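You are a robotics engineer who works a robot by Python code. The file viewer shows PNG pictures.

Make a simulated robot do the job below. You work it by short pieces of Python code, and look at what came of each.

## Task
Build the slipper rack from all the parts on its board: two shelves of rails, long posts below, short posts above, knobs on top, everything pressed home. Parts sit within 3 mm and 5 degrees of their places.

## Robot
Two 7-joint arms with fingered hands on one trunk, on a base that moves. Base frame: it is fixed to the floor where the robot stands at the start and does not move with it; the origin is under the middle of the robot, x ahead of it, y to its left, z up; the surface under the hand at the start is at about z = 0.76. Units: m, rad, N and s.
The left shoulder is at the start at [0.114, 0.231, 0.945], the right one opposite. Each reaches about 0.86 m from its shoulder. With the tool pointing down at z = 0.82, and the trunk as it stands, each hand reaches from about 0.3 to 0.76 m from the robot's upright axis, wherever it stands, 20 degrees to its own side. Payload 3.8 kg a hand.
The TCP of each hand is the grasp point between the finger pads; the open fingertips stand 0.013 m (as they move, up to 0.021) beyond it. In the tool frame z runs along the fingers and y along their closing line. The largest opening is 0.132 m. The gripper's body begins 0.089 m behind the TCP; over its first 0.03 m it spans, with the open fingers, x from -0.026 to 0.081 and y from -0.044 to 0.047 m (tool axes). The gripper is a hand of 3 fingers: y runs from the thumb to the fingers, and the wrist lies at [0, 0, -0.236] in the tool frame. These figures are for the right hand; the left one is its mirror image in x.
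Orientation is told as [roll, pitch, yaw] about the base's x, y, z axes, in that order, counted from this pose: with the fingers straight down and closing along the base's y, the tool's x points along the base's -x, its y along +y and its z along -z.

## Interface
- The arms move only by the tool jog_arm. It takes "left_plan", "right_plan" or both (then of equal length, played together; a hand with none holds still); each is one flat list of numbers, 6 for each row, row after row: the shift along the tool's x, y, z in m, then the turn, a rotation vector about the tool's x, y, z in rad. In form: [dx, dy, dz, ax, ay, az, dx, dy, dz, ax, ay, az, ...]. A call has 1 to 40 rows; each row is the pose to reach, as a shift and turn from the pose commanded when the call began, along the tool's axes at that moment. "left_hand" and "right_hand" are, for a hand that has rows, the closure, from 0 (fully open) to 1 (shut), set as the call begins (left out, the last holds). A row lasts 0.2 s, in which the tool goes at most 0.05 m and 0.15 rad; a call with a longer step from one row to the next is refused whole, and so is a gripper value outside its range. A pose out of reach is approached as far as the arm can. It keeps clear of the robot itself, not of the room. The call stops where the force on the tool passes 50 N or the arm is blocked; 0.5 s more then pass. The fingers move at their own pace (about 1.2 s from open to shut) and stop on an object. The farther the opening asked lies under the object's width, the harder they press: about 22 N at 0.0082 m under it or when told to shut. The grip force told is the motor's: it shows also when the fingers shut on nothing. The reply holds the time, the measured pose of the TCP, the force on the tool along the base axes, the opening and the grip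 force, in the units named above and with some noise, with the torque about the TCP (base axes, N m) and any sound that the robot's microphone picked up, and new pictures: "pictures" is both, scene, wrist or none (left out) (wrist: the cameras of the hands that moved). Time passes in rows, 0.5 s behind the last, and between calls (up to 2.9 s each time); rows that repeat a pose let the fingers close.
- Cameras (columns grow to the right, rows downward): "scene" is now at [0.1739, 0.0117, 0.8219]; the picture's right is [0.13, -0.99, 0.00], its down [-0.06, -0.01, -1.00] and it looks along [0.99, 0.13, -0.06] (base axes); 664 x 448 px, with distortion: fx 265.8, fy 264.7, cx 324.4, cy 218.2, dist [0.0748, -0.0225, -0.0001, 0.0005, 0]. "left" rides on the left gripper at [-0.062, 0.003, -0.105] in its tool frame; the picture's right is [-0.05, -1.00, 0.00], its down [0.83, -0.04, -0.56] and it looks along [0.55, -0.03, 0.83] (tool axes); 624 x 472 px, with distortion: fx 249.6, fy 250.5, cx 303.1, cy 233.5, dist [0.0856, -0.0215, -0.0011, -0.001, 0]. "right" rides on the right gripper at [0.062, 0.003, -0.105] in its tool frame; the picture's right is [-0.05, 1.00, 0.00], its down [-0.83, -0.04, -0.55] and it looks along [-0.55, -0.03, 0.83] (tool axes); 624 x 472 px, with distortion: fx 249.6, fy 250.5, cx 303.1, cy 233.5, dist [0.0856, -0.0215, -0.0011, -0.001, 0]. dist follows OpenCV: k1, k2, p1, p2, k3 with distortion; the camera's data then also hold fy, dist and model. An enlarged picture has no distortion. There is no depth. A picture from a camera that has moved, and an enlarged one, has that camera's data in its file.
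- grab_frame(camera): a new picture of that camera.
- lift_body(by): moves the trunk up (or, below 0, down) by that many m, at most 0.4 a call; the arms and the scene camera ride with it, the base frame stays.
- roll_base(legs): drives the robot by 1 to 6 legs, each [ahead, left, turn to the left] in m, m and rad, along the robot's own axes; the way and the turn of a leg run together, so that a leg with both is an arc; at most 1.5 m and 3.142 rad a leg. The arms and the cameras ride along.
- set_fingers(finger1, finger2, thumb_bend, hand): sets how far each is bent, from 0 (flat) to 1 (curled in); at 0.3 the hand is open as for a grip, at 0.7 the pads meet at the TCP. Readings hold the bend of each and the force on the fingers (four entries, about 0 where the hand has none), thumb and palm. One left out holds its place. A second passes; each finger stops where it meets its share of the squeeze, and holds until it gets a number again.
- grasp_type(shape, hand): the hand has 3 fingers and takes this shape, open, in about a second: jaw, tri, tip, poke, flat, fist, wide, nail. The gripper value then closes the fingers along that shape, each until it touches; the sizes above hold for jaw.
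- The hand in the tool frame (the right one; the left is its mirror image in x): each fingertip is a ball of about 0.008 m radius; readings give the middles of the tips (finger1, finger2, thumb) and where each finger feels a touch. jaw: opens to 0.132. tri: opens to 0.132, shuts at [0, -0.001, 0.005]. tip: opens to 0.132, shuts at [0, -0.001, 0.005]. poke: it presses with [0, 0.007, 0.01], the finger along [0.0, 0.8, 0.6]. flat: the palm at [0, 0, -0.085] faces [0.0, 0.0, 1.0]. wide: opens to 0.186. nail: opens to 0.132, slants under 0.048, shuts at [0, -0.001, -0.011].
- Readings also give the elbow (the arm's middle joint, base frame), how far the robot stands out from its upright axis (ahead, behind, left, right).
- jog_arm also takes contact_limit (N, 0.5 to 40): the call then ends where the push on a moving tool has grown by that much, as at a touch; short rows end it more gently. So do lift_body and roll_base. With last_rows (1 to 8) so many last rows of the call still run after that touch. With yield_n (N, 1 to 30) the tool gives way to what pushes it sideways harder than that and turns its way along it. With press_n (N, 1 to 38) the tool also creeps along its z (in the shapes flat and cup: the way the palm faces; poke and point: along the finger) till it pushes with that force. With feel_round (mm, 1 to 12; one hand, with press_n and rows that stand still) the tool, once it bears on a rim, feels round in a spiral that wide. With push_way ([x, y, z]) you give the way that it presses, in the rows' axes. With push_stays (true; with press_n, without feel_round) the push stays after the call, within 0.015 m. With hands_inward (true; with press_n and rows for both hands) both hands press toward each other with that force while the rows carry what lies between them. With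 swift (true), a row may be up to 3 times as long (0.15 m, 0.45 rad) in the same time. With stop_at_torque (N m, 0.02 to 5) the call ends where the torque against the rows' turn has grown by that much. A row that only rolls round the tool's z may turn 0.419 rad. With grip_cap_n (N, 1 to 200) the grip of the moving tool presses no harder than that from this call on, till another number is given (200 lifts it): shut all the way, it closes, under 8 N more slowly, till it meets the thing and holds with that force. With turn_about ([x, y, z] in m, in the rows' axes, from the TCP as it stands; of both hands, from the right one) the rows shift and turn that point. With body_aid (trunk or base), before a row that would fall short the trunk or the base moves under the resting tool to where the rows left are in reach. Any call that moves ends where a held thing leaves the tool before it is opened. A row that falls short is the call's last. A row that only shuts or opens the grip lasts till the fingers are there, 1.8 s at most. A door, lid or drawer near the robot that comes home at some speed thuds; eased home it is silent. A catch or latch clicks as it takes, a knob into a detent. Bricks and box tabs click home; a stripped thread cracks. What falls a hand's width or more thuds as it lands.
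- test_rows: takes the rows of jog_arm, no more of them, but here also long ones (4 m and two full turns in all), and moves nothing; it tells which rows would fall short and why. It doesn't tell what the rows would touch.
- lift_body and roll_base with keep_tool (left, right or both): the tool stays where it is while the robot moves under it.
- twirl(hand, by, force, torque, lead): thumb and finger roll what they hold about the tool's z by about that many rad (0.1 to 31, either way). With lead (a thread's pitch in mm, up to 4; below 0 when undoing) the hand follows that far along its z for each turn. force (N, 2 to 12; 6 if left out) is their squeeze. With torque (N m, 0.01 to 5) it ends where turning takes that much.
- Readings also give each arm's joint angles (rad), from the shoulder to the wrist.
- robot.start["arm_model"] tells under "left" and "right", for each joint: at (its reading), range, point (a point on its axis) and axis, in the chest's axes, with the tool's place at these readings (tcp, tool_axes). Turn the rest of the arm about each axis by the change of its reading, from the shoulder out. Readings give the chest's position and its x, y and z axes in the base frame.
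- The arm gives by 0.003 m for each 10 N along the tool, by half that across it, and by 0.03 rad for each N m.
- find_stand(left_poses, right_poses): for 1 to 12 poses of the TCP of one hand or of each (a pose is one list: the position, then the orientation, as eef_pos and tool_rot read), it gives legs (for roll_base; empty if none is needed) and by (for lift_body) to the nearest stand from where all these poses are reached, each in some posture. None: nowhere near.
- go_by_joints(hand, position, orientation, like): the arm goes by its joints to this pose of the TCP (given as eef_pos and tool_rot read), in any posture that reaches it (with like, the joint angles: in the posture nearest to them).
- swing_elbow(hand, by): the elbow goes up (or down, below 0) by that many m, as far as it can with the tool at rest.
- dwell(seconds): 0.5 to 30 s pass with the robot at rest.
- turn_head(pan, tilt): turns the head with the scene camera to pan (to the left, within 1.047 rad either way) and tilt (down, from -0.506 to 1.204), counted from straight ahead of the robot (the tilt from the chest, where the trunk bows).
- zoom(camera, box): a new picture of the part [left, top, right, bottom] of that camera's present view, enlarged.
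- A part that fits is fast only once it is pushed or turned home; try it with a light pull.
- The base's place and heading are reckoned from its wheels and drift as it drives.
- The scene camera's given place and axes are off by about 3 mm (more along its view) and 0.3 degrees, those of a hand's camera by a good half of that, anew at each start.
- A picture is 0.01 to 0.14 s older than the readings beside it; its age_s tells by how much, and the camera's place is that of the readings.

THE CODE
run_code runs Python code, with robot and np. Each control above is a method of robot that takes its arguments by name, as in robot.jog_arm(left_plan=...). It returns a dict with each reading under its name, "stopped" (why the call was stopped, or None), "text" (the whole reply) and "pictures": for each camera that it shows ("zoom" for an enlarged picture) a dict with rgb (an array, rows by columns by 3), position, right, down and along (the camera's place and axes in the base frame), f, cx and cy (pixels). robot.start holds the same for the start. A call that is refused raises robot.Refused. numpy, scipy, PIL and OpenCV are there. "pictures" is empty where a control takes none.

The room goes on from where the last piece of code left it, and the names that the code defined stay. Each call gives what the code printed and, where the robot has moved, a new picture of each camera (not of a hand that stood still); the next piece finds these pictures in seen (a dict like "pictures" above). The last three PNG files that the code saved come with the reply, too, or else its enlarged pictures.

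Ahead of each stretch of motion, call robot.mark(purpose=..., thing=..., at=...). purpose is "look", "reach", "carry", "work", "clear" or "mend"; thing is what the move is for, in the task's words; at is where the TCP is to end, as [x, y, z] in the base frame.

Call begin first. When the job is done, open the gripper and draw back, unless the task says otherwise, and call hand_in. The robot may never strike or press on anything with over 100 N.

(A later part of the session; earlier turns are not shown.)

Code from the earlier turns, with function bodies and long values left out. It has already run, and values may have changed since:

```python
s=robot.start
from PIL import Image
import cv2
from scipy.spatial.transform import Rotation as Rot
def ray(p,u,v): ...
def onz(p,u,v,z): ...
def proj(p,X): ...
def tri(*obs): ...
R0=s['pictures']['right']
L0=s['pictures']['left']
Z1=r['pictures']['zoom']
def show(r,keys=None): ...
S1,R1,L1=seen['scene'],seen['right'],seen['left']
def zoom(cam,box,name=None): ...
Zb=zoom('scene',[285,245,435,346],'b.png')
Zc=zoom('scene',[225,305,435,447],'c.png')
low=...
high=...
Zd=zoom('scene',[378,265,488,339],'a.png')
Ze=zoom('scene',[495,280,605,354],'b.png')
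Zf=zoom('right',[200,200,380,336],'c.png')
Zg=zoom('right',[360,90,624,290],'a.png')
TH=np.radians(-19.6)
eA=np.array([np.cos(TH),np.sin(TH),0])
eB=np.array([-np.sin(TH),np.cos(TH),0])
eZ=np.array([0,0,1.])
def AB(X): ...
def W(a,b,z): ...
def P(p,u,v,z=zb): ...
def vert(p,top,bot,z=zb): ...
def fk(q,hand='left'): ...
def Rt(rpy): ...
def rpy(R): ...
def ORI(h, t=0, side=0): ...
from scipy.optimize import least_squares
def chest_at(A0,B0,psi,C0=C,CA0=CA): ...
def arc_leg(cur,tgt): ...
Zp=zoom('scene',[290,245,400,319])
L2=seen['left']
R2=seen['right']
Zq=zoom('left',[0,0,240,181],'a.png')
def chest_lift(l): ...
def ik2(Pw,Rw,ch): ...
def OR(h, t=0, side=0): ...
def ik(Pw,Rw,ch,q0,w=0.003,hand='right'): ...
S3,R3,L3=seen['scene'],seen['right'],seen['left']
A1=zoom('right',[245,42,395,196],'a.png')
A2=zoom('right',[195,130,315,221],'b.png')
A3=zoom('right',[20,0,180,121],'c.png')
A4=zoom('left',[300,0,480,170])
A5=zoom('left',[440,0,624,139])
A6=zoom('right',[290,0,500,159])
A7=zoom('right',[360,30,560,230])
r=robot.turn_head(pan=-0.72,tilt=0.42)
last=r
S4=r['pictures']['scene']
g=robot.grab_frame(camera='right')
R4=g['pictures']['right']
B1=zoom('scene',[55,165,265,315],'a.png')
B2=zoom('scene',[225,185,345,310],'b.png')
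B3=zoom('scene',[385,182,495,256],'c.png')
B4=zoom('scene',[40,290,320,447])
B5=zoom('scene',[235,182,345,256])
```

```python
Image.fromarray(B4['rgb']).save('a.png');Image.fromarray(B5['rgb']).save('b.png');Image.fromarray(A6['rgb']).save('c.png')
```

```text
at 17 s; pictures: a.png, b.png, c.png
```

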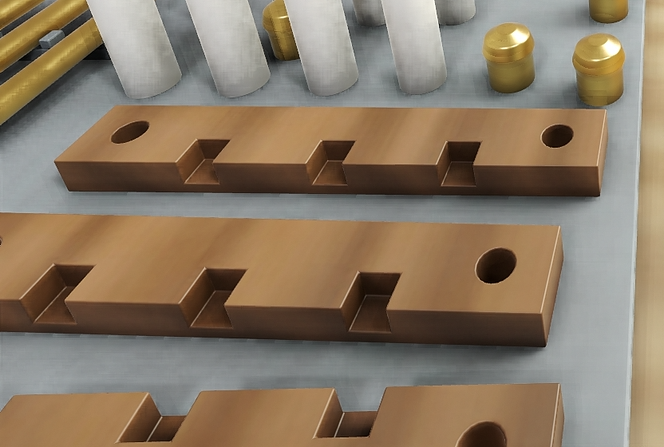

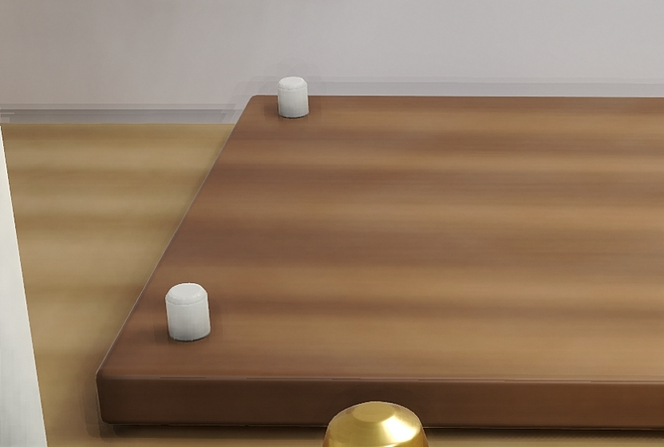

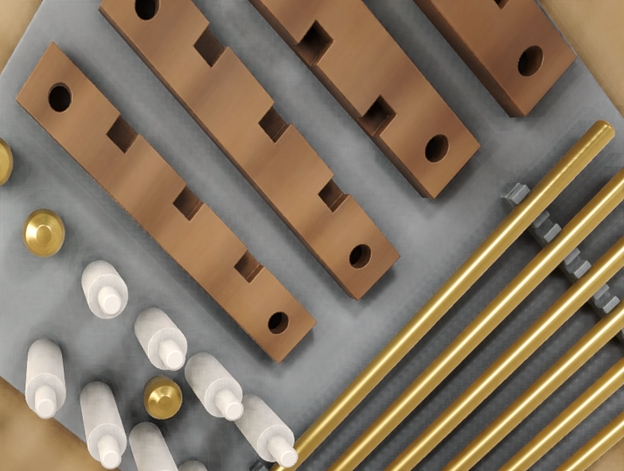

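```python
OBS=[] # (pic,cam,group,name,u,v)
def add(p,cam,g,d):
    for k,(u,v) in d.items(): OBS.append((p,cam,g,k,u,v))
add(Z1,'scene',0,low);add(Zb,'scene',0,high)
add(Zp,'scene',0,dict(s1=(118,133),s2=(228,145),s3=(345,158),s4=(469,172),l1=(183,33),l2=(287,42),l3=(396,50),l4=(511,60),NL=(629,297)))
add(Zd,'scene',0,dict(NL=(108,182),FL=(187,72),k1=(77,298),k2=(218,334),k3=(237,258),b4R=(152,435)))
add(Ze,'scene',0,dict(NR=(437,254),FR=(296,86)))
add(Zf,'right',0,dict(NL=(518,262),FL=(437,413),NR=(97,167),FR=(68,340),k1=(568,117),k2=(508,91),k3=(478,172),b4R=(552,28)))
add(Zc,'scene',0,dict(b1L=(78,186),b1R=(461,295),b2L=(160,133),b2R=(510,223),b3L=(210,79),b3R=(516,157),b4L=(272,46),b4R=(560,109)))
add(Zg,'right',0,dict(b1R=(124,96),b1L=(331,150),b2R=(87,158),b3R=(70,219),b4R=(33,274)))
add(Zq,'left',1,dict(b4R=(384,195),b4L=(179,282),b3R=(421,286),b3L=(223,360),b2R=(470,351),b2L=(287,428),b1R=(498,415),k1=(276,121),k2=(347,108),s4=(133,150),s3=(76,178)))
add(B1,'scene',2,dict(s1=(90,162),s2=(213,161),s3=(337,160),s4=(460,159),l1=(174,45),l2=(283,44),l3=(392,43),l4=(499,42),k1=(603,328),NL=(631,195)))
add(B2,'scene',2,dict(k1=(232,320),k2=(363,336),k3=(377,234),s4=(59,119),NL=(263,162),FL=(326,37)))
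add(B3,'scene',2,dict(FR=(230,85),NR=(434,301)))
add(B5,'scene',2,dict(FL=(292,81),NL=(186,290),k3=(375,411)))
add(B4,'scene',2,dict(b4L=(130,132),b4R=(558,135),b3R=(495,265)))
add(A1,'right',2,dict(k2=(205,44),k1=(262,119),k3=(141,155),k4=(387,291),s4=(333,194),s3=(399,249),s2=(460,302),s1=(517,352),l4=(264,302),l3=(333,354),l2=(396,403),l1=(453,449),NL=(155,323),b4L=(506,211),b3L=(591,143)))
add(A2,'right',2,dict(NL=(391,99),FL=(159,409),l4=(571,66)))
add(A3,'right',2,dict(NR=(311,42),FR=(193,422)))
add(A4,'left',2,dict(b1L=(122,227),b1R=(293,413),b2L=(193,165),b2R=(357,369),b3L=(262,64),b3R=(415,302),b4R=(501,246),k1=(573,131),k2=(591,205)))
add(A5,'left',2,dict(s4=(219,53),k1=(163,152),k2=(186,241),k3=(317,124),b4R=(77,292),NR=(597,403)))
add(A6,'right',2,dict(b4R=(60,97),b4L=(278,322),b3L=(359,256),b2L=(436,148),b1L=(530,61),k1=(43,234),k4=(162,398)))
add(Zp,'scene',0,dict(k4=(286,330)))
def corr(p,c,g=None):
    R=np.array([p['right'],p['down'],p['along']],float).T
    U,_,Vt=np.linalg.svd(R);R=U@Vt
    o=np.array(p['position'])+R@c[3:6];R=R@Rot.from_rotvec(c[:3]).as_matrix()
    if g is not None:
        G=Rot.from_euler('z',g[2]).as_matrix();o=G@o+np.array([g[0],g[1],0]);R=G@R
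    q=dict(p);q.update(position=o,right=R[:,0],down=R[:,1],along=R[:,2]);return q
CAMS=['scene','right','left']
def BA(verbose=True):
    names=sorted({o[3] for o in OBS})
    X0=np.array([tri(*[(o[0],o[4],o[5]) for o in OBS if o[3]==n])[0] for n in names])
    pics={}
    for o in OBS: pics.setdefault(id(o[0]),[]).append(o)
    def f(x):
        cs=x[:18].reshape(3,6);gs=np.r_[x[18:24],0,0,0].reshape(3,3);X=x[24:].reshape(-1,3);res=[]
        for L in pics.values():
            p,cam,g=L[0][:3];q=corr(p,cs[CAMS.index(cam)],gs[g])
            uv=np.atleast_2d(proj(q,X[[names.index(o[3]) for o in L]]))
            res.append(((uv-np.array([o[4:6] for o in L]))/1.2).ravel())
        sg=np.array([[.005]*3+[.003]*3,[.003]*3+[.0018]*3,[.003]*3+[.0018]*3])
        res.append((cs/sg).ravel())
        for grp in (['s1','s2','s3','s4'],['l1','l2','l3','l4'],['NL','FL','NR','FR'],['k1','k2','k3','k4'],['b%d%s'%(i,c) for i in(1,2,3,4) for c in'LR']):
            z=X[[names.index(n) for n in grp],2];res.append((z-z.mean())/0.0001)
        return np.concatenate(res)
    so=least_squares(f,np.r_[np.zeros(24),X0.ravel()],loss='soft_l1',x_scale=1e-3)
    x=so.x;cov=np.linalg.inv(so.jac.T@so.jac);sd=np.sqrt(np.diag(cov))
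    if verbose:
        print('rms',np.sqrt(np.mean(so.fun**2)),'max',abs(so.fun).max());print(x[:18].reshape(3,6));print(sd[:18].reshape(3,6));print(x[18:24])
    return dict(zip(CAMS,x[:18].reshape(3,6))),np.r_[x[18:24],0,0,0].reshape(3,3),dict(zip(names,x[24:].reshape(-1,3))),dict(zip(names,sd[24:].reshape(-1,3)))
CC,GG,LM,SD=BA()
for k in LM: print(k,AB(LM[k]),SD[k])
for i in (1,2,3,4):
    d=AB(LM['b%dL'%i]-LM['b%dR'%i]);print(i,np.linalg.norm(d),np.degrees(np.arctan2(d[1],d[0])))
for a,b in [('NL','FL'),('NR','FR'),('NR','NL'),('FR','FL')]:
    d=AB(LM[b]-LM[a]);print(a,b,np.linalg.norm(d),np.degrees(np.arctan2(d[1],d[0])))
```

```text
rms 0.6804936389831364 max 4.8864310643847855
[[ 0.0061  0.0001  0.0007  0.0023  0.001  -0.0023]
 [-0.0003  0.0008 -0.001  -0.0045 -0.0023  0.0015]
 [-0.0008  0.0027 -0.0014  0.001   0.0004 -0.0004]]
[[0.0011 0.002  0.0006 0.001  0.0015 0.0007]
 [0.0017 0.0018 0.0017 0.0015 0.0013 0.0014]
 [0.0021 0.0015 0.0019 0.0012 0.0014 0.0013]]
[ 0.0012  0.0014 -0.0003  0.0054  0.0034 -0.0196]
FL [1.0561 0.222  0.7945] [0.0016 0.0016 0.0018]
FR [ 1.0554 -0.1076  0.7946] [0.0016 0.0018 0.0018]
NL [0.8661 0.222  0.7945] [0.0013 0.0013 0.0018]
NR [ 0.8662 -0.1078  0.7946] [0.0012 0.0015 0.0018]
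b1L [0.4859 0.3611 0.7851] [0.0008 0.0011 0.0016]
b1R [0.4979 0.1717 0.7851] [0.0008 0.001  0.0016]
b2L [0.5437 0.3549 0.7851] [0.0008 0.0011 0.0016]
b2R [0.5524 0.1656 0.7851] [0.0009 0.001  0.0016]
b3L [0.6085 0.366  0.7851] [0.0008 0.0011 0.0016]
b3R [0.6075 0.1766 0.7851] [0.0008 0.0011 0.0016]
b4L [0.6672 0.3556 0.7851] [0.0008 0.0012 0.0016]
b4R [0.6695 0.1659 0.7851] [0.0008 0.0011 0.0016]
k1 [0.7275 0.2018 0.7996] [0.0008 0.0011 0.0017]
k2 [0.7193 0.1535 0.7996] [0.0008 0.0011 0.0017]
k3 [0.7892 0.1574 0.7996] [0.0009 0.0012 0.0017]
k4 [0.7499 0.3284 0.7996] [0.0011 0.0015 0.0017]
l1 [0.7794 0.3924 0.9087] [0.0011 0.0013 0.0016]
l2 [0.7813 0.3452 0.9087] [0.0011 0.0012 0.0016]
l3 [0.7837 0.2984 0.9087] [0.0011 0.0012 0.0016]
l4 [0.7866 0.252  0.9087] [0.001  0.0012 0.0016]
s1 [0.7194 0.3896 0.8789] [0.001  0.0012 0.0016]
s2 [0.7212 0.3426 0.8789] [0.001  0.0012 0.0016]
s3 [0.7238 0.2959 0.8789] [0.0009 0.0012 0.0016]
s4 [0.7259 0.2491 0.8789] [0.0008 0.0011 0.0016]
1 0.18983635484545297 93.6288781523622
2 0.1895326500457311 92.60891344290206
3 0.1894468949237299 89.70130260252738
4 0.1897269347511577 90.69778562776845
NL FL 0.19000852249037264 -0.014042964550232212
NR FR 0.18920870015462696 0.06079696554114725
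NR NL 0.32982005042921275 90.02661152901317
FR FL 0.3295733056703929 89.88756633950413
at 17 s; pictures: none, as the robot has not moved
```

```python
from scipy.spatial.transform import Slerp
from scipy.ndimage import gaussian_filter1d
def pose(r,hand='right'): return np.array(r[hand+'_eef_pos'],float),Rt(r[hand+'_tool_rot'])
def camT(r,p,hand):
    t,R=pose(r,hand);Rc=np.array([p['right'],p['down'],p['along']]).T
    return R.T@(p['position']-t),Rot.from_matrix(R.T@Rc).as_rotvec()
print(camT(s,R0,'right'));print(camT(last,R4,'right'));print(camT(s,L0,'left'));print(camT(last,seen['left'],'left'))
def plan(start,wps,v=0.04,w=0.12,n=None,rnd=0.02,ease=True):
    """rounded polyline through wps [(p,R)], returns list of poses"""
    P=[start]+list(wps);ds=0.001;pts=[P[0][0]];rots=[P[0][1]]
    for (p0,Ra),(p1,Rb) in zip(P[:-1],P[1:]):
        rv=Rot.from_matrix(Ra.T@Rb).as_rotvec();L=max(np.linalg.norm(p1-p0),np.linalg.norm(rv)*v/w);m=max(1,int(np.ceil(L/ds)))
        for i in range(1,m+1): pts.append(p0+(p1-p0)*i/m);rots.append(Ra@Rot.from_rotvec(rv*i/m).as_matrix())
    pts=np.array(pts);q=Rot.from_matrix(np.array(rots)).as_quat()
    for i in range(1,len(q)):
        if q[i]@q[i-1]<0:q[i]*=-1
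    N=len(pts);Y=np.c_[pts,q]
    if len(wps)>1 and rnd>0:
        k=min(N-1,int(4*rnd/ds));Yp=np.r_[2*Y[0]-Y[k:0:-1],Y,2*Y[-1]-Y[-2:-k-2:-1]]
        Y=gaussian_filter1d(Yp,rnd/ds,axis=0,mode='nearest')[k:k+N];Y[0]=np.r_[pts[0],q[0]];Y[-1]=np.r_[pts[-1],q[-1]]
    Ltot=(N-1)*ds
    if n is None: n=int(np.ceil(Ltot/v))+(2 if ease else 0)
    n=max(n,1);sp=np.ones(n)
    if ease and n>=4: sp[0]=sp[-1]=0.3;sp[1]=sp[-2]=0.75
    u=np.cumsum(sp)/sp.sum()*(N-1);out=[]
    for x in u:
        y=np.array([np.interp(x,np.arange(N),Y[:,j]) for j in range(7)]);out.append((y[:3],Rot.from_quat(y[3:]).as_matrix()))
    return out
def rows(start,poses):
    p0,Ra=start;return [float(x) for p,R in poses for x in np.r_[Ra.T@(p-p0),Rot.from_matrix(Ra.T@R).as_rotvec()]]
def clo(w): return float(np.clip(1-w/0.132,0,1))
def brief(r,hand='right'):
    p,R=pose(r,hand)
    print('t',r['time_s'],'stop:',r['stopped'],'| TCP',AB(p),'rpy',np.degrees(np.array(r[hand+'_tool_rot'])-[0,0,TH]).round(1),'F',AB(np.array(r[hand+'_wrist_force'],float)).round(1),'T',AB(np.array(r[hand+'_torque'],float)).round(2),'w',r[hand+'_width'],'g',r[hand+'_grasp_force'],'elb',AB(np.array(r[hand+'_elbow'])).round(2))
    known=('left_','right_','time_s','trunk travel','robot x','stands out','chest','head pan')
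    for l in r['text'].split('\n'):
        if not l.startswith(known): print('   >',l)
sR=pose(last,'right');sL=pose(last,'left')
tR=(LM['l4']*[1,1,0]+eZ*0.96,OR(90));tL=(W(0.47,0.64,1.12),ORI(-50,36))
pl=plan(sL,[tL]);pr_=plan(sR,[tR],n=len(pl));print(len(pl))
print(robot.test_rows(left_plan=rows(sL,pl),right_plan=rows(sR,pr_))['text'])
for tg in [(LM['FR']*[1,1,0]+eZ*0.88,OR(90)),(LM['FL']*[1,1,0]+eZ*0.88,OR(45,17)),(LM['NR']*[1,1,0]+eZ*0.88,OR(90))]:
    print(robot.test_rows(right_plan=rows(sR,plan(sR,[tR,tg])))['text'])
```

```text
(array([ 0.0612,  0.0038, -0.106 ]), array([-0.4502, -0.4764,  1.5716]))
(array([ 0.0606,  0.004 , -0.1065]), array([-0.4502, -0.4753,  1.5678]))
(array([-0.0608,  0.0035, -0.107 ]), array([-0.4505,  0.4756, -1.573 ]))
(array([-0.0609,  0.0033, -0.105 ]), array([-0.4509,  0.4772, -1.5709]))
16
every row is in reach
left fingertips at the last pose, as now bent (base frame): [[0.585, 0.425, 1.108], [0.592, 0.407, 1.123], [0.728, 0.469, 1.116]]
right fingertips at the last pose, as now bent (base frame): [[0.752, -0.012, 0.953], [0.761, 0.01, 0.953], [0.897, -0.051, 0.955]]
every row is in reach
right fingertips at the last pose, as now bent (base frame): [[0.885, -0.441, 0.874], [0.893, -0.419, 0.874], [1.029, -0.48, 0.875]]
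every row is in reach
right fingertips at the last pose, as now bent (base frame): [[1.029, -0.082, 0.871], [1.05, -0.072, 0.878], [1.103, -0.212, 0.875]]
every row is in reach
right fingertips at the last pose, as now bent (base frame): [[0.707, -0.378, 0.873], [0.715, -0.355, 0.873], [0.851, -0.417, 0.875]]
at 17 s; pictures: scene
```

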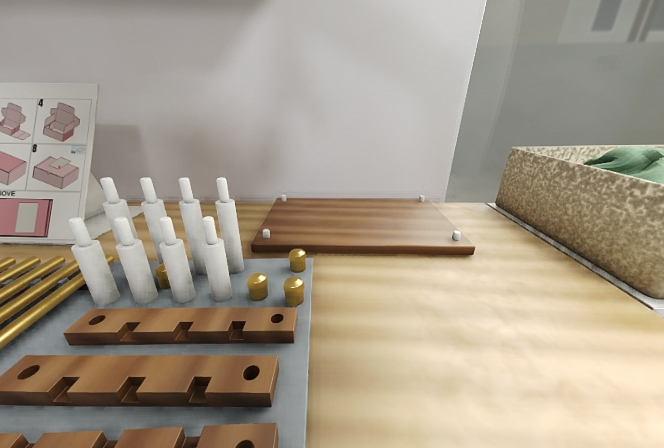

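```python
PAIRS=[]
def jog(poses=None,start=None,lposes=None,lstart=None,quiet=False,**kw):
    global last
    a={}
    if poses is not None: a['right_plan']=rows(start or here(),poses)
    if lposes is not None: a['left_plan']=rows(lstart or pose(last,'left'),lposes)
    r=robot.jog_arm(**a,**kw);last=r
    if not quiet: brief(r)
    return r
def here(): return pose(last)
tR=(LM['l4']*[1,1,0]+eZ*0.94,OR(90))
pl=plan(sL,[tL]);pr_=plan(sR,[tR],n=len(pl))
robot.mark(purpose='reach',thing='long post',at=list(tR[0]))
r=jog(pr_,sR,pl,sL,right_hand=clo(0.040),pictures='both')
brief(r,'left');print(r['right_fingertips'],r['right_joint angles'],r['chest position'])
print(camT(r,r['pictures']['right'],'right'))
```

```text
t 21.0 stop: None | TCP [0.7865 0.2539 0.9384] rpy [ 0.   0.1 90.1] F [ 0.5 -0.5  0. ] T [ 0.03 -0.02 -0.05] w 0.0399 g 0.1 elb [ 0.81 -0.04  1.19]
   > left joints allow a turn about the tool's z of: [3.316, -2.967]
   > right joints allow a turn about the tool's z of: [4.363, -1.571]
   > stops so far: 1
t 21.0 stop: None | TCP [0.4695 0.6401 1.121 ] rpy [ -0.1  36.  130.1] F [-0.2 -0.1  0. ] T [-0.02  0.02  0.01] w 0.1317 g 0.1 elb [0.15 0.56 1.24]
   > left joints allow a turn about the tool's z of: [3.316, -2.967]
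   > right joints allow a turn about the tool's z of: [4.363, -1.571]
   > stops so far: 1
[[0.0116, 0.0286, 0.0052], [-0.012, 0.0276, 0.0044], [0.0005, -0.0283, 0.0041]] [1.866, 1.114, -1.379, 1.7, 1.726, -1.504, -1.408] [0.2978, -0.0489, 1.1312]
(array([ 0.0605,  0.003 , -0.1063]), array([-0.4545, -0.4759,  1.571 ]))
at 21 s; pictures: scene, right, left
```

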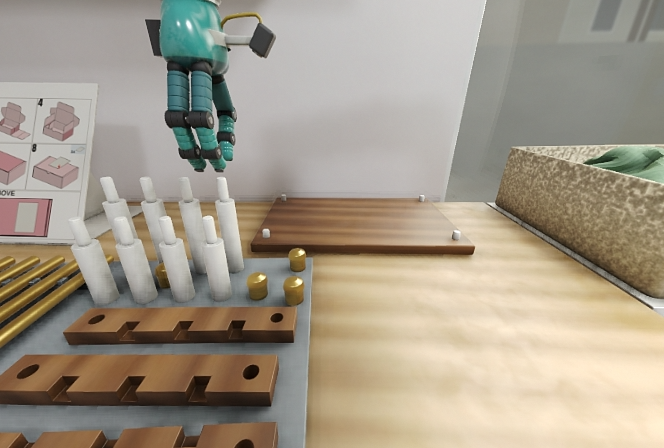

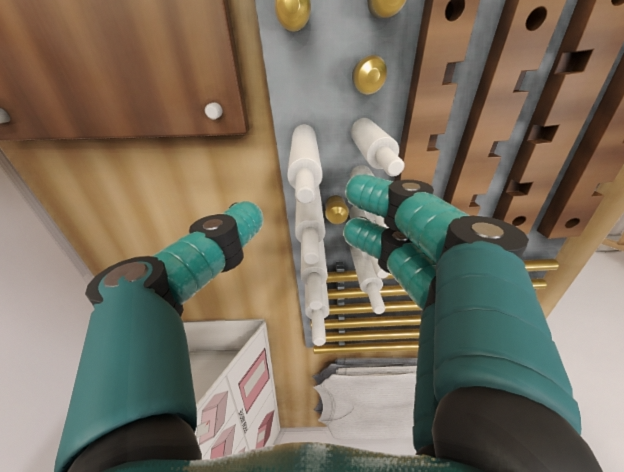

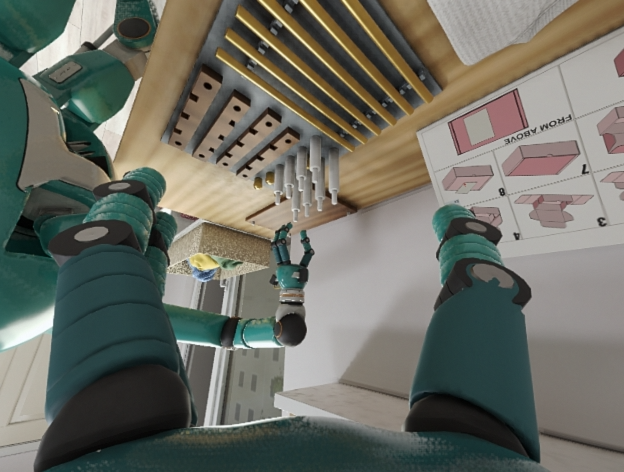

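```python
def addpair(r):
    p=r['pictures'].get('right') or robot.grab_frame(camera='right')['pictures']['right']
    PAIRS.append(np.r_[camT(r,p,'right')])
PAIRS+= [np.r_[camT(s,R0,'right')]];addpair(last)
C1=zoom('right',[180,0,450,250],'a.png')
C2=zoom('left',[235,165,355,275],'b.png')
C3=zoom('scene',[130,40,330,250],'c.png')
C4=zoom('right',[420,0,624,240])
C5=zoom('left',[235,240,395,420])
```

```text
at 21 s; pictures: a.png, b.png, c.png
```

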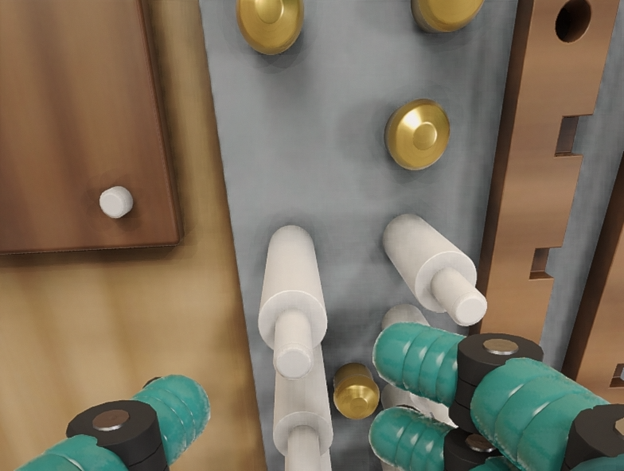

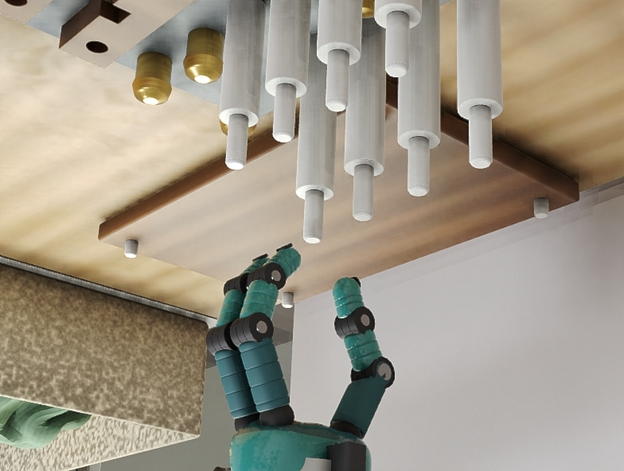

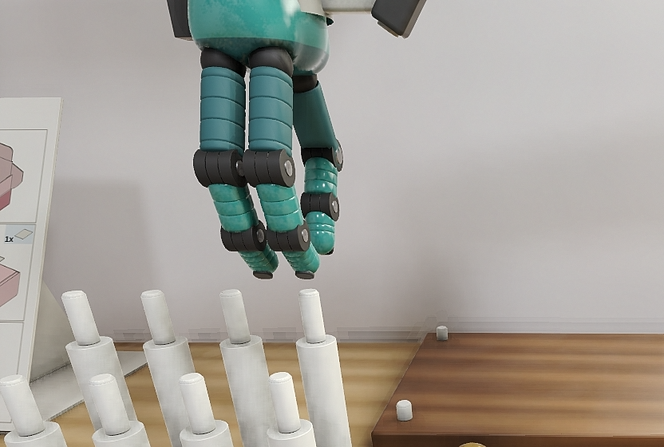

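```python
Image.fromarray(C4['rgb']).save('a.png');Image.fromarray(C5['rgb']).save('b.png')
print(AB(proj.__call__ and LM['l4']),proj(corr(C1,CC['right']),np.array([LM[k] for k in ['l4','s4','k1','k4','NL']])))
```

```text
[0.7866 0.252  0.9087] [[303.3251 353.1686]
 [482.6501 300.1784]
 [435.6312 125.6252]
 [368.749  396.5673]
 [118.9441 195.4853]]
at 21 s; pictures: a.png, b.png
```

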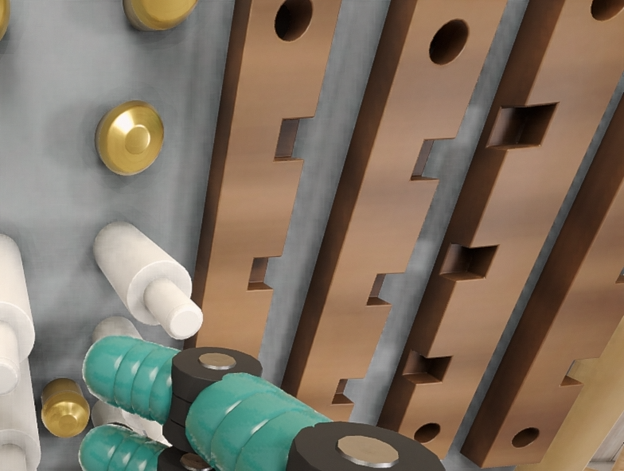

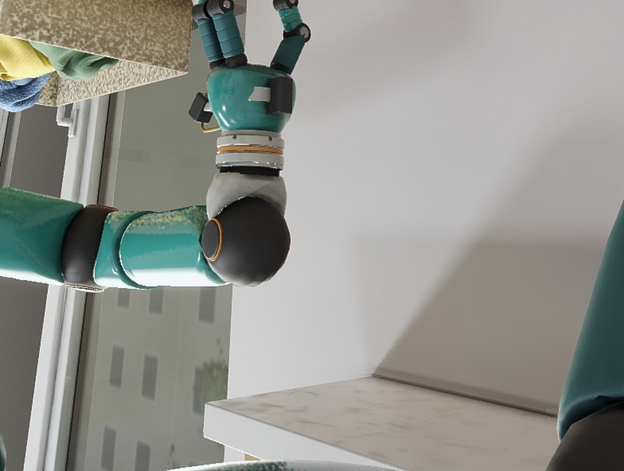

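```python
R5=seen['right'];pr,Rr=here()
for n,(u,v,x) in {'f dist':(412,186,.022),'f mid':(487,230,.024),'t dist':(212,224,.011),'t mid':(125,272,.013),'tip1':(361,191,.012),'tip2':(358,233,-.012),'ttip':(248,217,0)}.items():
    o,d=ray(R5,u,v);o=Rr.T@(o-pr);d=Rr.T@d;print(n,o+d*(x-o[0])/d[0])
add(C1,'right',2,dict(l4=(293,361),s4=(471,308),k1=(426,135),k4=(356,401),NL=(115,205),b4R=(573,20),k3=(269,8)))
add(C4,'right',2,dict(b4R=(293,19),b3R=(449,42),k1=(137,139),s4=(185,322),b2L=(428,433),b1L=(526,437)))
add(C2,'left',2,dict(s4=(236,166),s3=(283,138),s2=(336,108),s1=(397,72),l4=(312,240),l3=(362,217),l2=(418,192),l1=(481,164),NR=(131,256),FR=(288,305),FL=(541,215),k2=(151,101),k1=(203,79),b4R=(97,47)))
add(C3,'scene',2,dict(l1=(73,294),l2=(152,293),l3=(230,293),l4=(309,292),NL=(404,403),FL=(442,328),s4=(280,376),s3=(191,377),s2=(102,378)))
CC,GG,LM,SD=BA()
for k in ['l4','s4','NL','FR','b4R']: print(k,AB(LM[k]),SD[k])
def resid():
    pics={}
    for o in OBS: pics.setdefault(id(o[0]),[]).append(o)
    for L in pics.values():
        p,cam,g=L[0][:3];q=corr(p,CC[cam],GG[g]);uv=np.atleast_2d(proj(q,np.array([LM[o[3]] for o in L])))-np.array([o[4:6] for o in L])
        print(cam,g,'f %.0f'%p['f'],len(L),'mean',uv.mean(0).round(1),'sd',uv.std(0).round(1))
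resid()
```

```text
f dist [ 0.022   0.0402 -0.0214]
f mid [ 0.024   0.0459 -0.0538]
t dist [ 0.011  -0.0347 -0.023 ]
t mid [ 0.013  -0.0501 -0.051 ]
tip1 [ 0.012   0.0268 -0.0015]
tip2 [-0.012   0.0276  0.0003]
ttip [ 0.     -0.0271  0.0008]
rms 0.8042606821982563 max 5.562537148620379
[[ 0.0076 -0.0037  0.0003 -0.0004  0.0017 -0.0025]
 [-0.003   0.0004 -0.0054  0.0004 -0.0021  0.0018]
 [-0.002   0.0043 -0.0024 -0.0024 -0.0022 -0.0015]]
[[0.0009 0.0018 0.0006 0.0007 0.001  0.0006]
 [0.0015 0.0015 0.0013 0.0006 0.0011 0.0011]
 [0.0017 0.0015 0.0015 0.0009 0.0015 0.0012]]
[ 0.0014  0.001  -0.0008  0.0033  0.0038 -0.0166]
l4 [0.7849 0.2556 0.909 ] [0.0006 0.0006 0.0012]
s4 [0.725  0.2529 0.8791] [0.0004 0.0005 0.0012]
NL [0.8653 0.2264 0.7947] [0.0008 0.0007 0.0014]
FR [ 1.0566 -0.103   0.7947] [0.0011 0.0013 0.0014]
b4R [0.6693 0.1698 0.7848] [0.0004 0.0005 0.0012]
scene 0 f 1398 8 mean [0.6 0.4] sd [0.4 0.5]
scene 0 f 1189 8 mean [-0.2 -0.1] sd [0.4 0.4]
scene 0 f 1613 10 mean [0.3 0.1] sd [2.2 0.8]
scene 0 f 1617 6 mean [ 0.5 -0.5] sd [1.3 0.6]
scene 0 f 1638 2 mean [-0.3  0.6] sd [0.3 0.1]
right 0 f 876 8 mean [ 0.6 -1. ] sd [0.6 1.8]
scene 0 f 855 8 mean [ 0.1 -0.3] sd [0.3 0.6]
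right 0 f 604 5 mean [-0.2 -1.5] sd [0.5 0.5]
left 1 f 686 11 mean [-0.   0.1] sd [0.8 0.9]
scene 2 f 797 10 mean [-0.1 -0. ] sd [0.5 0.4]
scene 2 f 953 6 mean [-0.9  0.5] sd [0.9 0.8]
scene 2 f 1608 2 mean [ 1.3 -0.3] sd [0.3 0.6]
scene 2 f 1601 3 mean [-0.5  0.5] sd [0.4 0.4]
scene 2 f 664 3 mean [0.6 0.3] sd [0.7 0.6]
right 2 f 804 15 mean [-0.3  0.4] sd [0.6 0.9]
right 2 f 1315 3 mean [-1.3 -1.3] sd [0.5 0.8]
right 2 f 1029 2 mean [0.4 1.2] sd [0.8 0.3]
left 2 f 738 9 mean [-0.2  0.4] sd [0.3 0.7]
left 2 f 897 6 mean [ 0.3 -0.1] sd [0.3 0.8]
right 2 f 773 7 mean [0.4 1.3] sd [0.4 0.7]
right 2 f 497 7 mean [ 0.3 -0.3] sd [1.9 1.7]
right 2 f 523 6 mean [ 0.2 -0.6] sd [0.6 0.8]
left 2 f 1078 14 mean [ 0.  -0.1] sd [0.6 0.8]
scene 2 f 577 9 mean [-0.  -0.2] sd [0.4 0.3]
at 21 s; pictures: none, as the robot has not moved
```

```python
def Tcam():
    a=np.array(PAIRS).mean(0);return a[:3],Rot.from_rotvec(a[3:]).as_matrix()
def tool_of(p):
    t,Rc=Tcam();Rw=np.array([p['right'],p['down'],p['along']]).T;U,_,Vt=np.linalg.svd(Rw);R=U@Vt@Rc.T
    return np.array(p['position'])-R@t,R
def here(): return tool_of(robot.grab_frame(camera='right')['pictures']['right'])
PAIRS.append(np.r_[camT({'right_eef_pos':[0.7799,-0.0436,1.2026],'right_tool_rot':[0,-0.002,0.401]},R4,'right')])
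PAIRS.append(np.r_[camT({'right_eef_pos':[0.7814,-0.0426,1.2463],'right_tool_rot':[-0.002,-0.002,0.401]},R3,'right')])
PAIRS.append(np.r_[camT({'right_eef_pos':[0.3766,-0.6005,1.2466],'right_tool_rot':[-0.003,-0.002,-0.686]},R2,'right')])
PAIRS.append(np.r_[camT({'right_eef_pos':[0.4681,-0.1832,1.2001],'right_tool_rot':[-0.001,0.002,0.0]},R1,'right')])
print(np.array(PAIRS))
st=here();print(AB(st[0]))
tg=(LM['l4']*[1,1,0]+eZ*0.860,OR(90))
robot.mark(purpose='reach',thing='long post',at=list(tg[0]))
r=jog(plan(st,[tg],v=0.025),st);addpair(r)
print(AB(here()[0]),AB(tg[0]))
D1=zoom('right',[230,110,400,290],'a.png')
D2=zoom('scene',[150,130,290,290],'b.png')
```

```text
[[ 0.0612  0.0038 -0.106  -0.4502 -0.4764  1.5716]
 [ 0.0605  0.003  -0.1063 -0.4545 -0.4759  1.571 ]
 [ 0.0604  0.0035 -0.1069 -0.4494 -0.4745  1.568 ]
 [ 0.0627  0.0047 -0.1057 -0.4527 -0.4745  1.5707]
 [ 0.061   0.0036 -0.105  -0.4559 -0.4769  1.5721]
 [ 0.0612  0.0021 -0.107  -0.4528 -0.4764  1.5717]]
[0.7868 0.2548 0.9386]
t 22.7 stop: None | TCP [0.7849 0.254  0.8588] rpy [ 0.   0.1 90.1] F [ 0.2  0.2 -0.6] T [-0.   -0.02  0.03] w 0.0399 g 0.0 elb [ 0.81 -0.04  1.15]
   > right joints allow a turn about the tool's z of: [4.363, -1.571]
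   > stops so far: 1
[0.7849 0.2543 0.8582] [0.7849 0.2556 0.86  ]
at 23 s; pictures: scene, right, a.png, b.png
```

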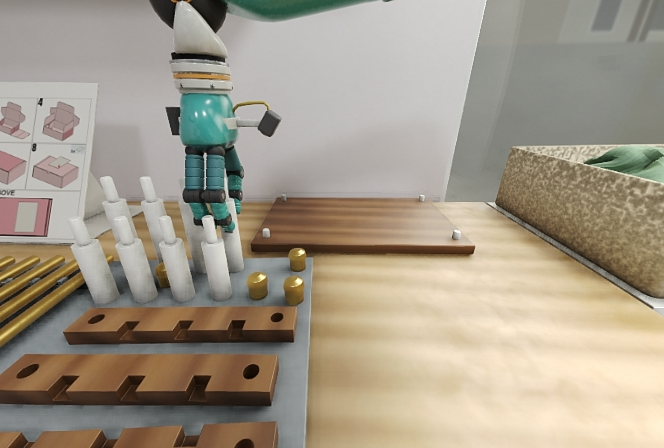

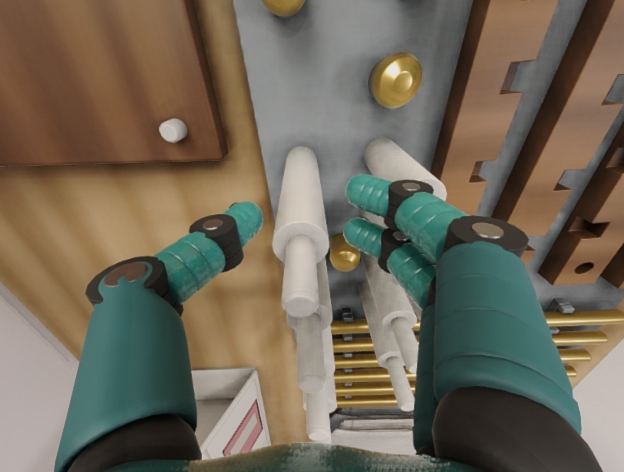

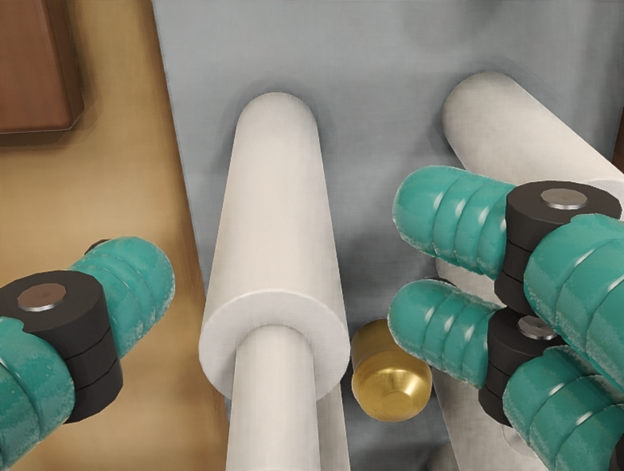

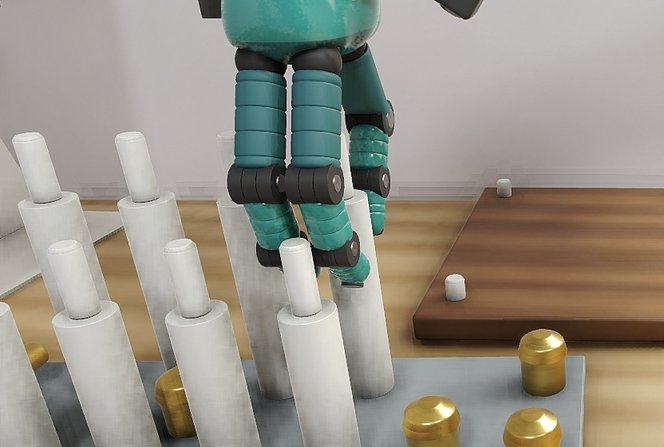

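```python
from scipy.ndimage import map_coordinates
def unit(v): return v/np.linalg.norm(v)
def sil(O,b,d,R,s0,s1,n):
    w=O-b;w=w-(w@d)*d;D=np.linalg.norm(w);u=w/D;v=np.cross(d,u);c=R/D;sn=np.sqrt(1-c*c);ss=np.linspace(s0,s1,n)[:,None]
    return np.r_[b+ss*d+R*(c*u+sn*v),b+ss*d+R*(c*u-sn*v)],np.tile(d,(2*n,1))
def circ(O,c,d,R,a0,a1,n):
    w=O-c;u=unit(w-(w@d)*d);v=np.cross(d,u);a=np.radians(np.linspace(a0,a1,n))[:,None]
    return c+R*(np.cos(a)*u+np.sin(a)*v),-np.sin(a)*u+np.cos(a)*v
def seg(a,b,n,m=0.08):
    t=np.linspace(m,1-m,n)[:,None];return a+t*(b-a),np.tile(unit(b-a),(n,1))
def cat(L): return np.concatenate([l[0] for l in L]),np.concatenate([l[1] for l in L])
def match(p,uv,nr,k,thr=2.0):
    if '_f' not in p: p['_f']=cv2.GaussianBlur(p['rgb'].astype(np.float32),(0,0),0.7)
    I=p['_f'];H,Wd=I.shape[:2];t=np.arange(-k-1,k+1.01,0.5);tg=np.c_[-nr[:,1],nr[:,0]];pr=0
    for o in(-1.5,0,1.5):
        xy=uv[:,None,:]+t[None,:,None]*nr[:,None,:]+o*tg[:,None,:]
        pr=pr+np.stack([map_coordinates(I[...,c],[xy[...,1],xy[...,0]],order=1,mode='nearest') for c in range(3)],-1)/3
    g=np.linalg.norm(pr[:,2:]-pr[:,:-2],axis=-1)/np.sqrt(3);tt=t[1:-1]
    ismax=np.zeros_like(g,bool);ismax[:,1:-1]=(g[:,1:-1]>=g[:,2:])&(g[:,1:-1]>=g[:,:-2])
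    sc=np.where(ismax,np.sqrt(g)*np.exp(-0.5*(tt/(k*0.9))**2),0);i=np.clip(sc.argmax(1),1,len(tt)-2);j=np.arange(len(uv))
    a,b,c=g[j,i-1],g[j,i],g[j,i+1];off=tt[i]+0.5*np.clip(0.5*(a-c)/(a-2*b+c-1e-9),-1,1)
    ok=(b>thr)&(sc.max(1)>0)&(uv[:,0]>3)&(uv[:,0]<Wd-4)&(uv[:,1]>3)&(uv[:,1]<H-4)
    col=pr[j,np.clip(i+1-6,0,len(t)-1)],pr[j,np.clip(i+1+6,0,len(t)-1)]
    teal=lambda c:(c[:,1]>c[:,0]*1.35+4)&(c[:,2]>c[:,0]*1.25+4)
    ok&=~(teal(col[0])|teal(col[1]))
    return uv+off[:,None]*nr,ok*np.clip(b/8,0.3,1)
def efit(model,x0,sx,views,ks=(10,6,3,2),nuis=(0.0015,0.0007),draw=None):
    """views: list of (pic,cam); model(x,O,i)->(pts,tangents)"""
    x0=np.array(x0,float);sx=np.array(sx,float);nx=len(x0)
    keys=[(cam,tuple(np.round(p['position'],4))) for p,cam in views];gk=sorted(set(keys));gi=[gk.index(k) for k in keys]
    sn=np.tile([nuis[0]]*3+[nuis[1]]*3,len(gk));S=np.r_[sx,sn];y=np.zeros(len(S))
    def cams(y): return [corr(p,CC[cam]+(y*S)[nx+6*g:nx+6*g+6]) for (p,cam),g in zip(views,gi)]
    for k in ks:
        M=[];x=x0+y[:nx]*sx
        for i,q in enumerate(cams(y)):
            X,T=model(x,q['position'],i);uv=proj(q,X);tv=proj(q,X+1e-4*T)-uv;tv/=np.linalg.norm(tv,axis=1)[:,None]+1e-12;nr=np.c_[tv[:,1],-tv[:,0]]
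            m,w=match(views[i][0],uv,nr,k);M.append((m,nr,w))
        def f(y):
            x=x0+y[:nx]*sx;res=[]
            for i,q in enumerate(cams(y)):
                m,nr,w=M[i];e=((proj(q,model(x,q['position'],i)[0])-m)*nr).sum(1);c=max(0.6,k/4)
                res.append(w*np.sign(e)*c*np.sqrt(np.log1p((e/c)**2))/1.0)
            return np.r_[np.concatenate(res),y]
        so=least_squares(f,y,method='lm',max_nfev=40*len(y),xtol=1e-5,ftol=1e-6);y=so.x
    x=x0+y[:nx]*sx;sd=np.sqrt(np.diag(np.linalg.inv(so.jac.T@so.jac)))[:nx]*sx;ims=[];stats=[]
    for i,q in enumerate(cams(y)):
        m,nr,w=M[i];uv=proj(q,model(x,q['position'],i)[0]);e=((uv-m)*nr).sum(1);good=(w>0)&(abs(e)<1)
        stats.append('%d/%d'%(good.sum(),len(e)));im=views[i][0]['rgb'].copy()
        for (u,v),g in zip(uv,good):
            if abs(u)<5e3 and abs(v)<5e3: cv2.circle(im,(int(u*16),int(v*16)),20,(0,200,0) if g else (255,0,0),-1,cv2.LINE_AA,4)
        ims.append(im)
    if draw: tile(ims,draw)
    return x,sd,stats,cams(y)
def tile(ims,name):
    ims=[np.pad(i,((0,max(0,472-i.shape[0])),(0,max(0,664-i.shape[1])),(0,0))) for i in ims]
    if len(ims)>2 and len(ims)%2: ims.append(np.zeros_like(ims[0]))
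    Image.fromarray(np.concatenate([np.concatenate(ims[i:i+2],1) for i in range(0,len(ims),2)],0)).save(name)
RB,RP,LP=0.0115,0.006,0.032
def axis(ta,tb): return unit(eZ+ta*eA+tb*eB)
def post_pts(O,b,d,L,R=None,r=None,top=True):
    R=R or RB;r=r or RP;out=[sil(O,b,d,R,0.002,L-0.003,18),circ(O,b,d,R,-70,70,12)]
    if top: out+=[sil(O,b,d,r,L+0.006,L+LP-0.003,7),circ(O,b+L*d,d,R,-125,125,18)]
    return cat(out)
D3=zoom('left',[270,130,350,230])
def m(x,O,i): return post_pts(O,W(*x[:3]),axis(0,0),x[3],x[4],x[5])
a=AB(LM['l4'])
x,sd,stt,cs=efit(m,[a[0],a[1],0.767,0.110,0.0115,0.006],[.002,.002,.002,.002,.001,.001],[(D1,'right'),(C1,'right'),(B1,'scene'),(C2,'left')],draw='a.png')
print(x,sd,stt)
p,R=tool_of(D1);print('post in tool',R.T@(W(x[0],x[1],0.855)-p))
```

```text
[0.7848 0.2557 0.7676 0.1091 0.012  0.006 ] [0.0005 0.0005 0.0007 0.0003 0.0001 0.    ] ['74/80', '80/80', '73/80', '61/80']
post in tool [-0.0014  0.0001  0.0032]
at 23 s; pictures: a.png
```

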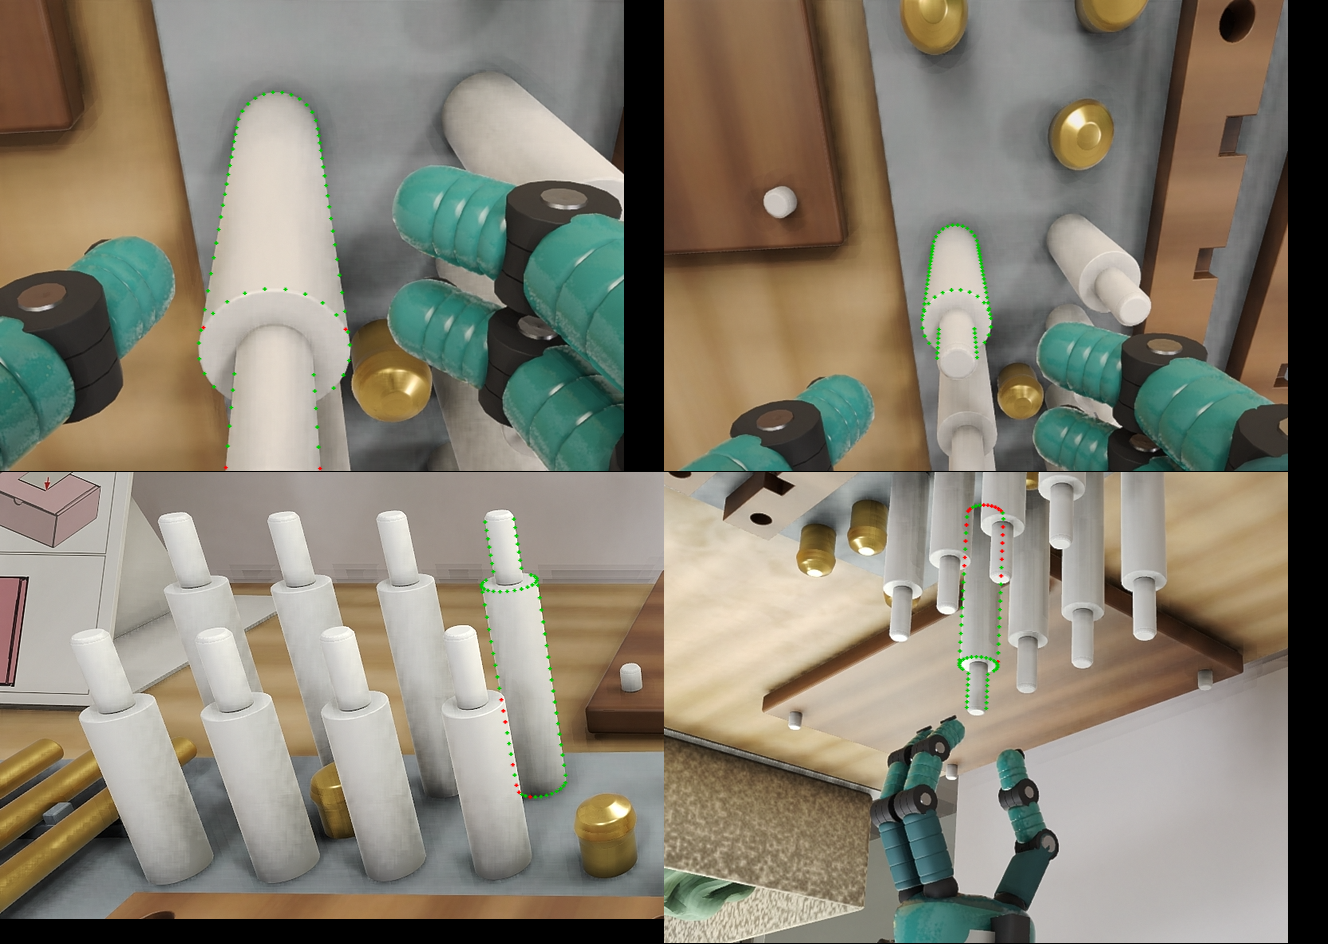

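```python
RB=0.012;LL=0.110;LS=0.080
r=robot.jog_arm(right_plan=[-0.0012,0,0,0,0,0]*4,right_hand=1.0);last=r;brief(r);addpair(r)
print(r['right_fingertips'],r['right_finger forces'],[k for k in r if k.startswith('right')])
def held_post(L,b0,draw='a.png',extra=(),box=(240,125,370,330)):
    p=zoom('right',box)
    def m(x,O,i): return post_pts(O,W(*x[:3]),axis(x[3],x[4]),L)
    x,sd,stt,cs=efit(m,np.r_[AB(b0),0,0],[.003,.003,.003,.03,.03],[(p,'right')]+list(extra),ks=(14,8,4,2),draw=draw)
    t,R=tool_of(p);return x,sd,stt,R.T@(W(*x[:3])-t),R.T@axis(x[3],x[4])
print(held_post(LL,W(0.7848,0.2557,0.767),extra=[(zoom('scene',[170,160,280,290]),'scene')]))
```

```text
t 23.9 stop: None | TCP [0.7849 0.2546 0.8612] rpy [ 0.   0.1 90.1] F [-1.  -1.2 -0.9] T [ 0.01 -0.03 -0.04] w 0.0146 g 16.3 elb [ 0.81 -0.04  1.15]
   > right joints allow a turn about the tool's z of: [4.363, -1.571]
   > stops so far: 1
[[0.0118, 0.0167, 0.0062], [-0.012, 0.0147, 0.0065], [0.0005, -0.0182, 0.0032]] [0.5, 1.1, 0.1, 0.1, 1.7, 0.0] ['right_eef_pos', 'right_tool_rot', 'right_wrist_force', 'right_mean force', 'right_torque', 'right_width', 'right_grasp_force', 'right_shape', 'right_bend', 'right_finger forces', 'right_fingertips', 'right_touch', 'right_joint angles', 'right_elbow', "right joints allow a turn about the tool's z of"]
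(array([ 0.7845,  0.2555,  0.7674, -0.0125,  0.0047]), array([0.0006, 0.0006, 0.0007, 0.0019, 0.0024]), ['35/80', '33/80'], array([-0.0006, -0.0008,  0.0923]), array([-0.0033,  0.0135, -0.9999]))
at 24 s; pictures: scene, right, a.png
```

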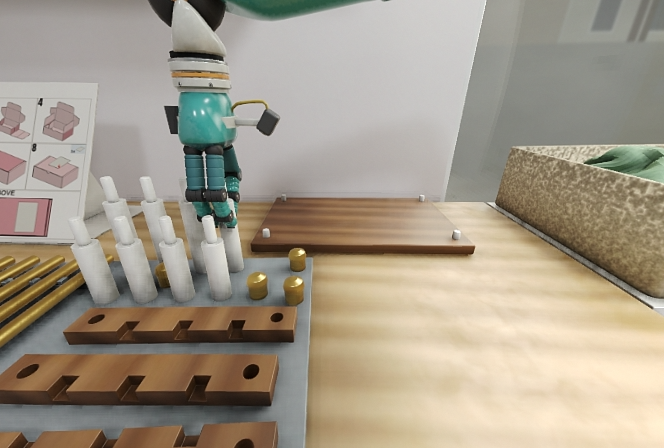

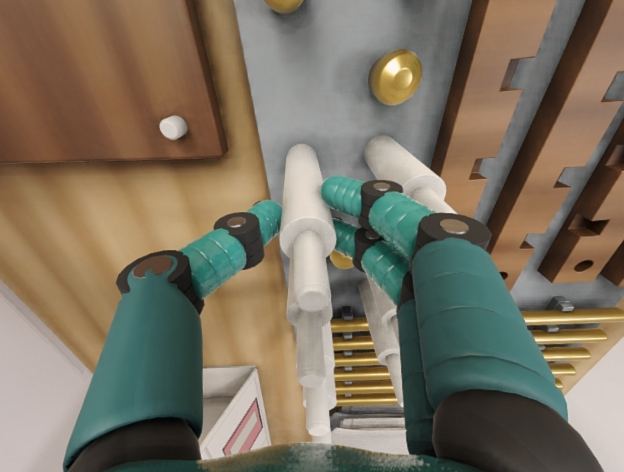

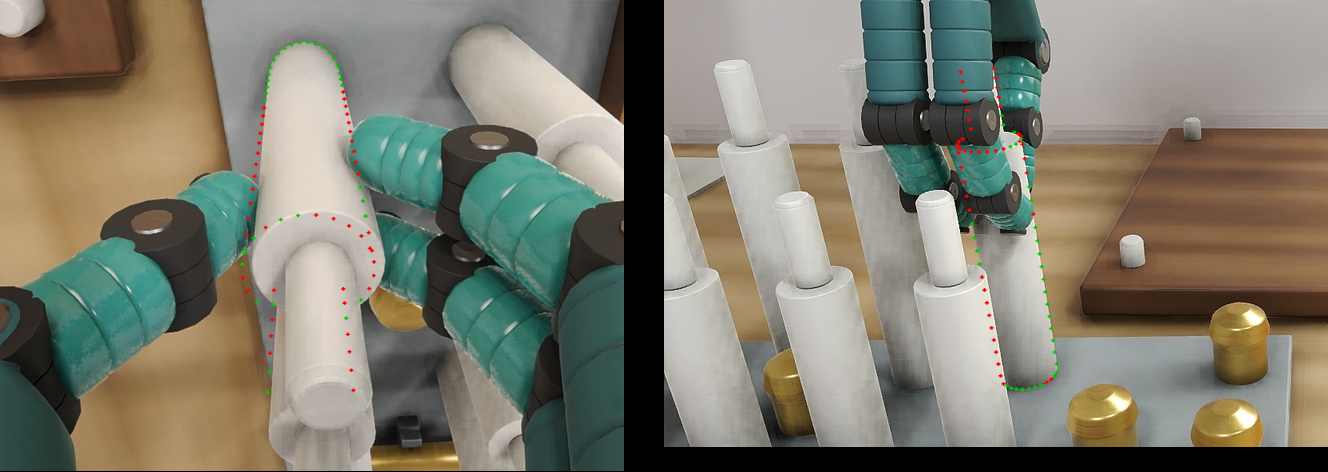

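```python
st=here();R_=OR(90)
tg=LM['FR']*[1,1,0]+eZ*0.943
robot.mark(purpose='carry',thing='long post',at=list(LM['FR']*[1,1,0]+eZ*0.875))
r=jog(plan(st,[(st[0]*[1,1,0]+eZ*0.94,R_),(tg,R_)],v=0.04,rnd=0.015),st);addpair(r)
print(r['right_fingertips'],r['right_finger forces'],r['right_touch'],r['chest position'])
E1=zoom('right',[240,125,370,330],'a.png')
E2=zoom('scene',[365,110,475,215],'b.png')
print(proj(corr(L2,CC['left']),tg), proj(corr(robot.grab_frame(camera='left')['pictures']['left'],CC['left']),np.array([LM['FR'],tg])))
```

```text
t 27.5 stop: None | TCP [ 1.0555 -0.1033  0.9402] rpy [-0.3 -0.2 89.7] F [-0.4  0.8  0. ] T [ 0.02 -0.05  0.  ] w 0.0147 g 22.1 elb [ 0.78 -0.22  1.19]
   > right joints allow a turn about the tool's z of: [5.585, -0.349]
   > stops so far: 1
[[0.0119, 0.0136, 0.005], [-0.0115, 0.0142, 0.0049], [0.0005, -0.0146, 0.0028]] [9.9, 9.8, 0.0, 0.0, 18.8, 0.0] [[0.0077, 0.0093, 0.005], [-0.0083, 0.0107, 0.0051], [-0.0002, -0.009, 0.0039]] [0.2979, -0.0488, 1.131]
[ 2967.882  12109.2591] [[289.7425 236.8759]
 [288.0334 269.6135]]
at 28 s; pictures: scene, right, a.png, b.png
```

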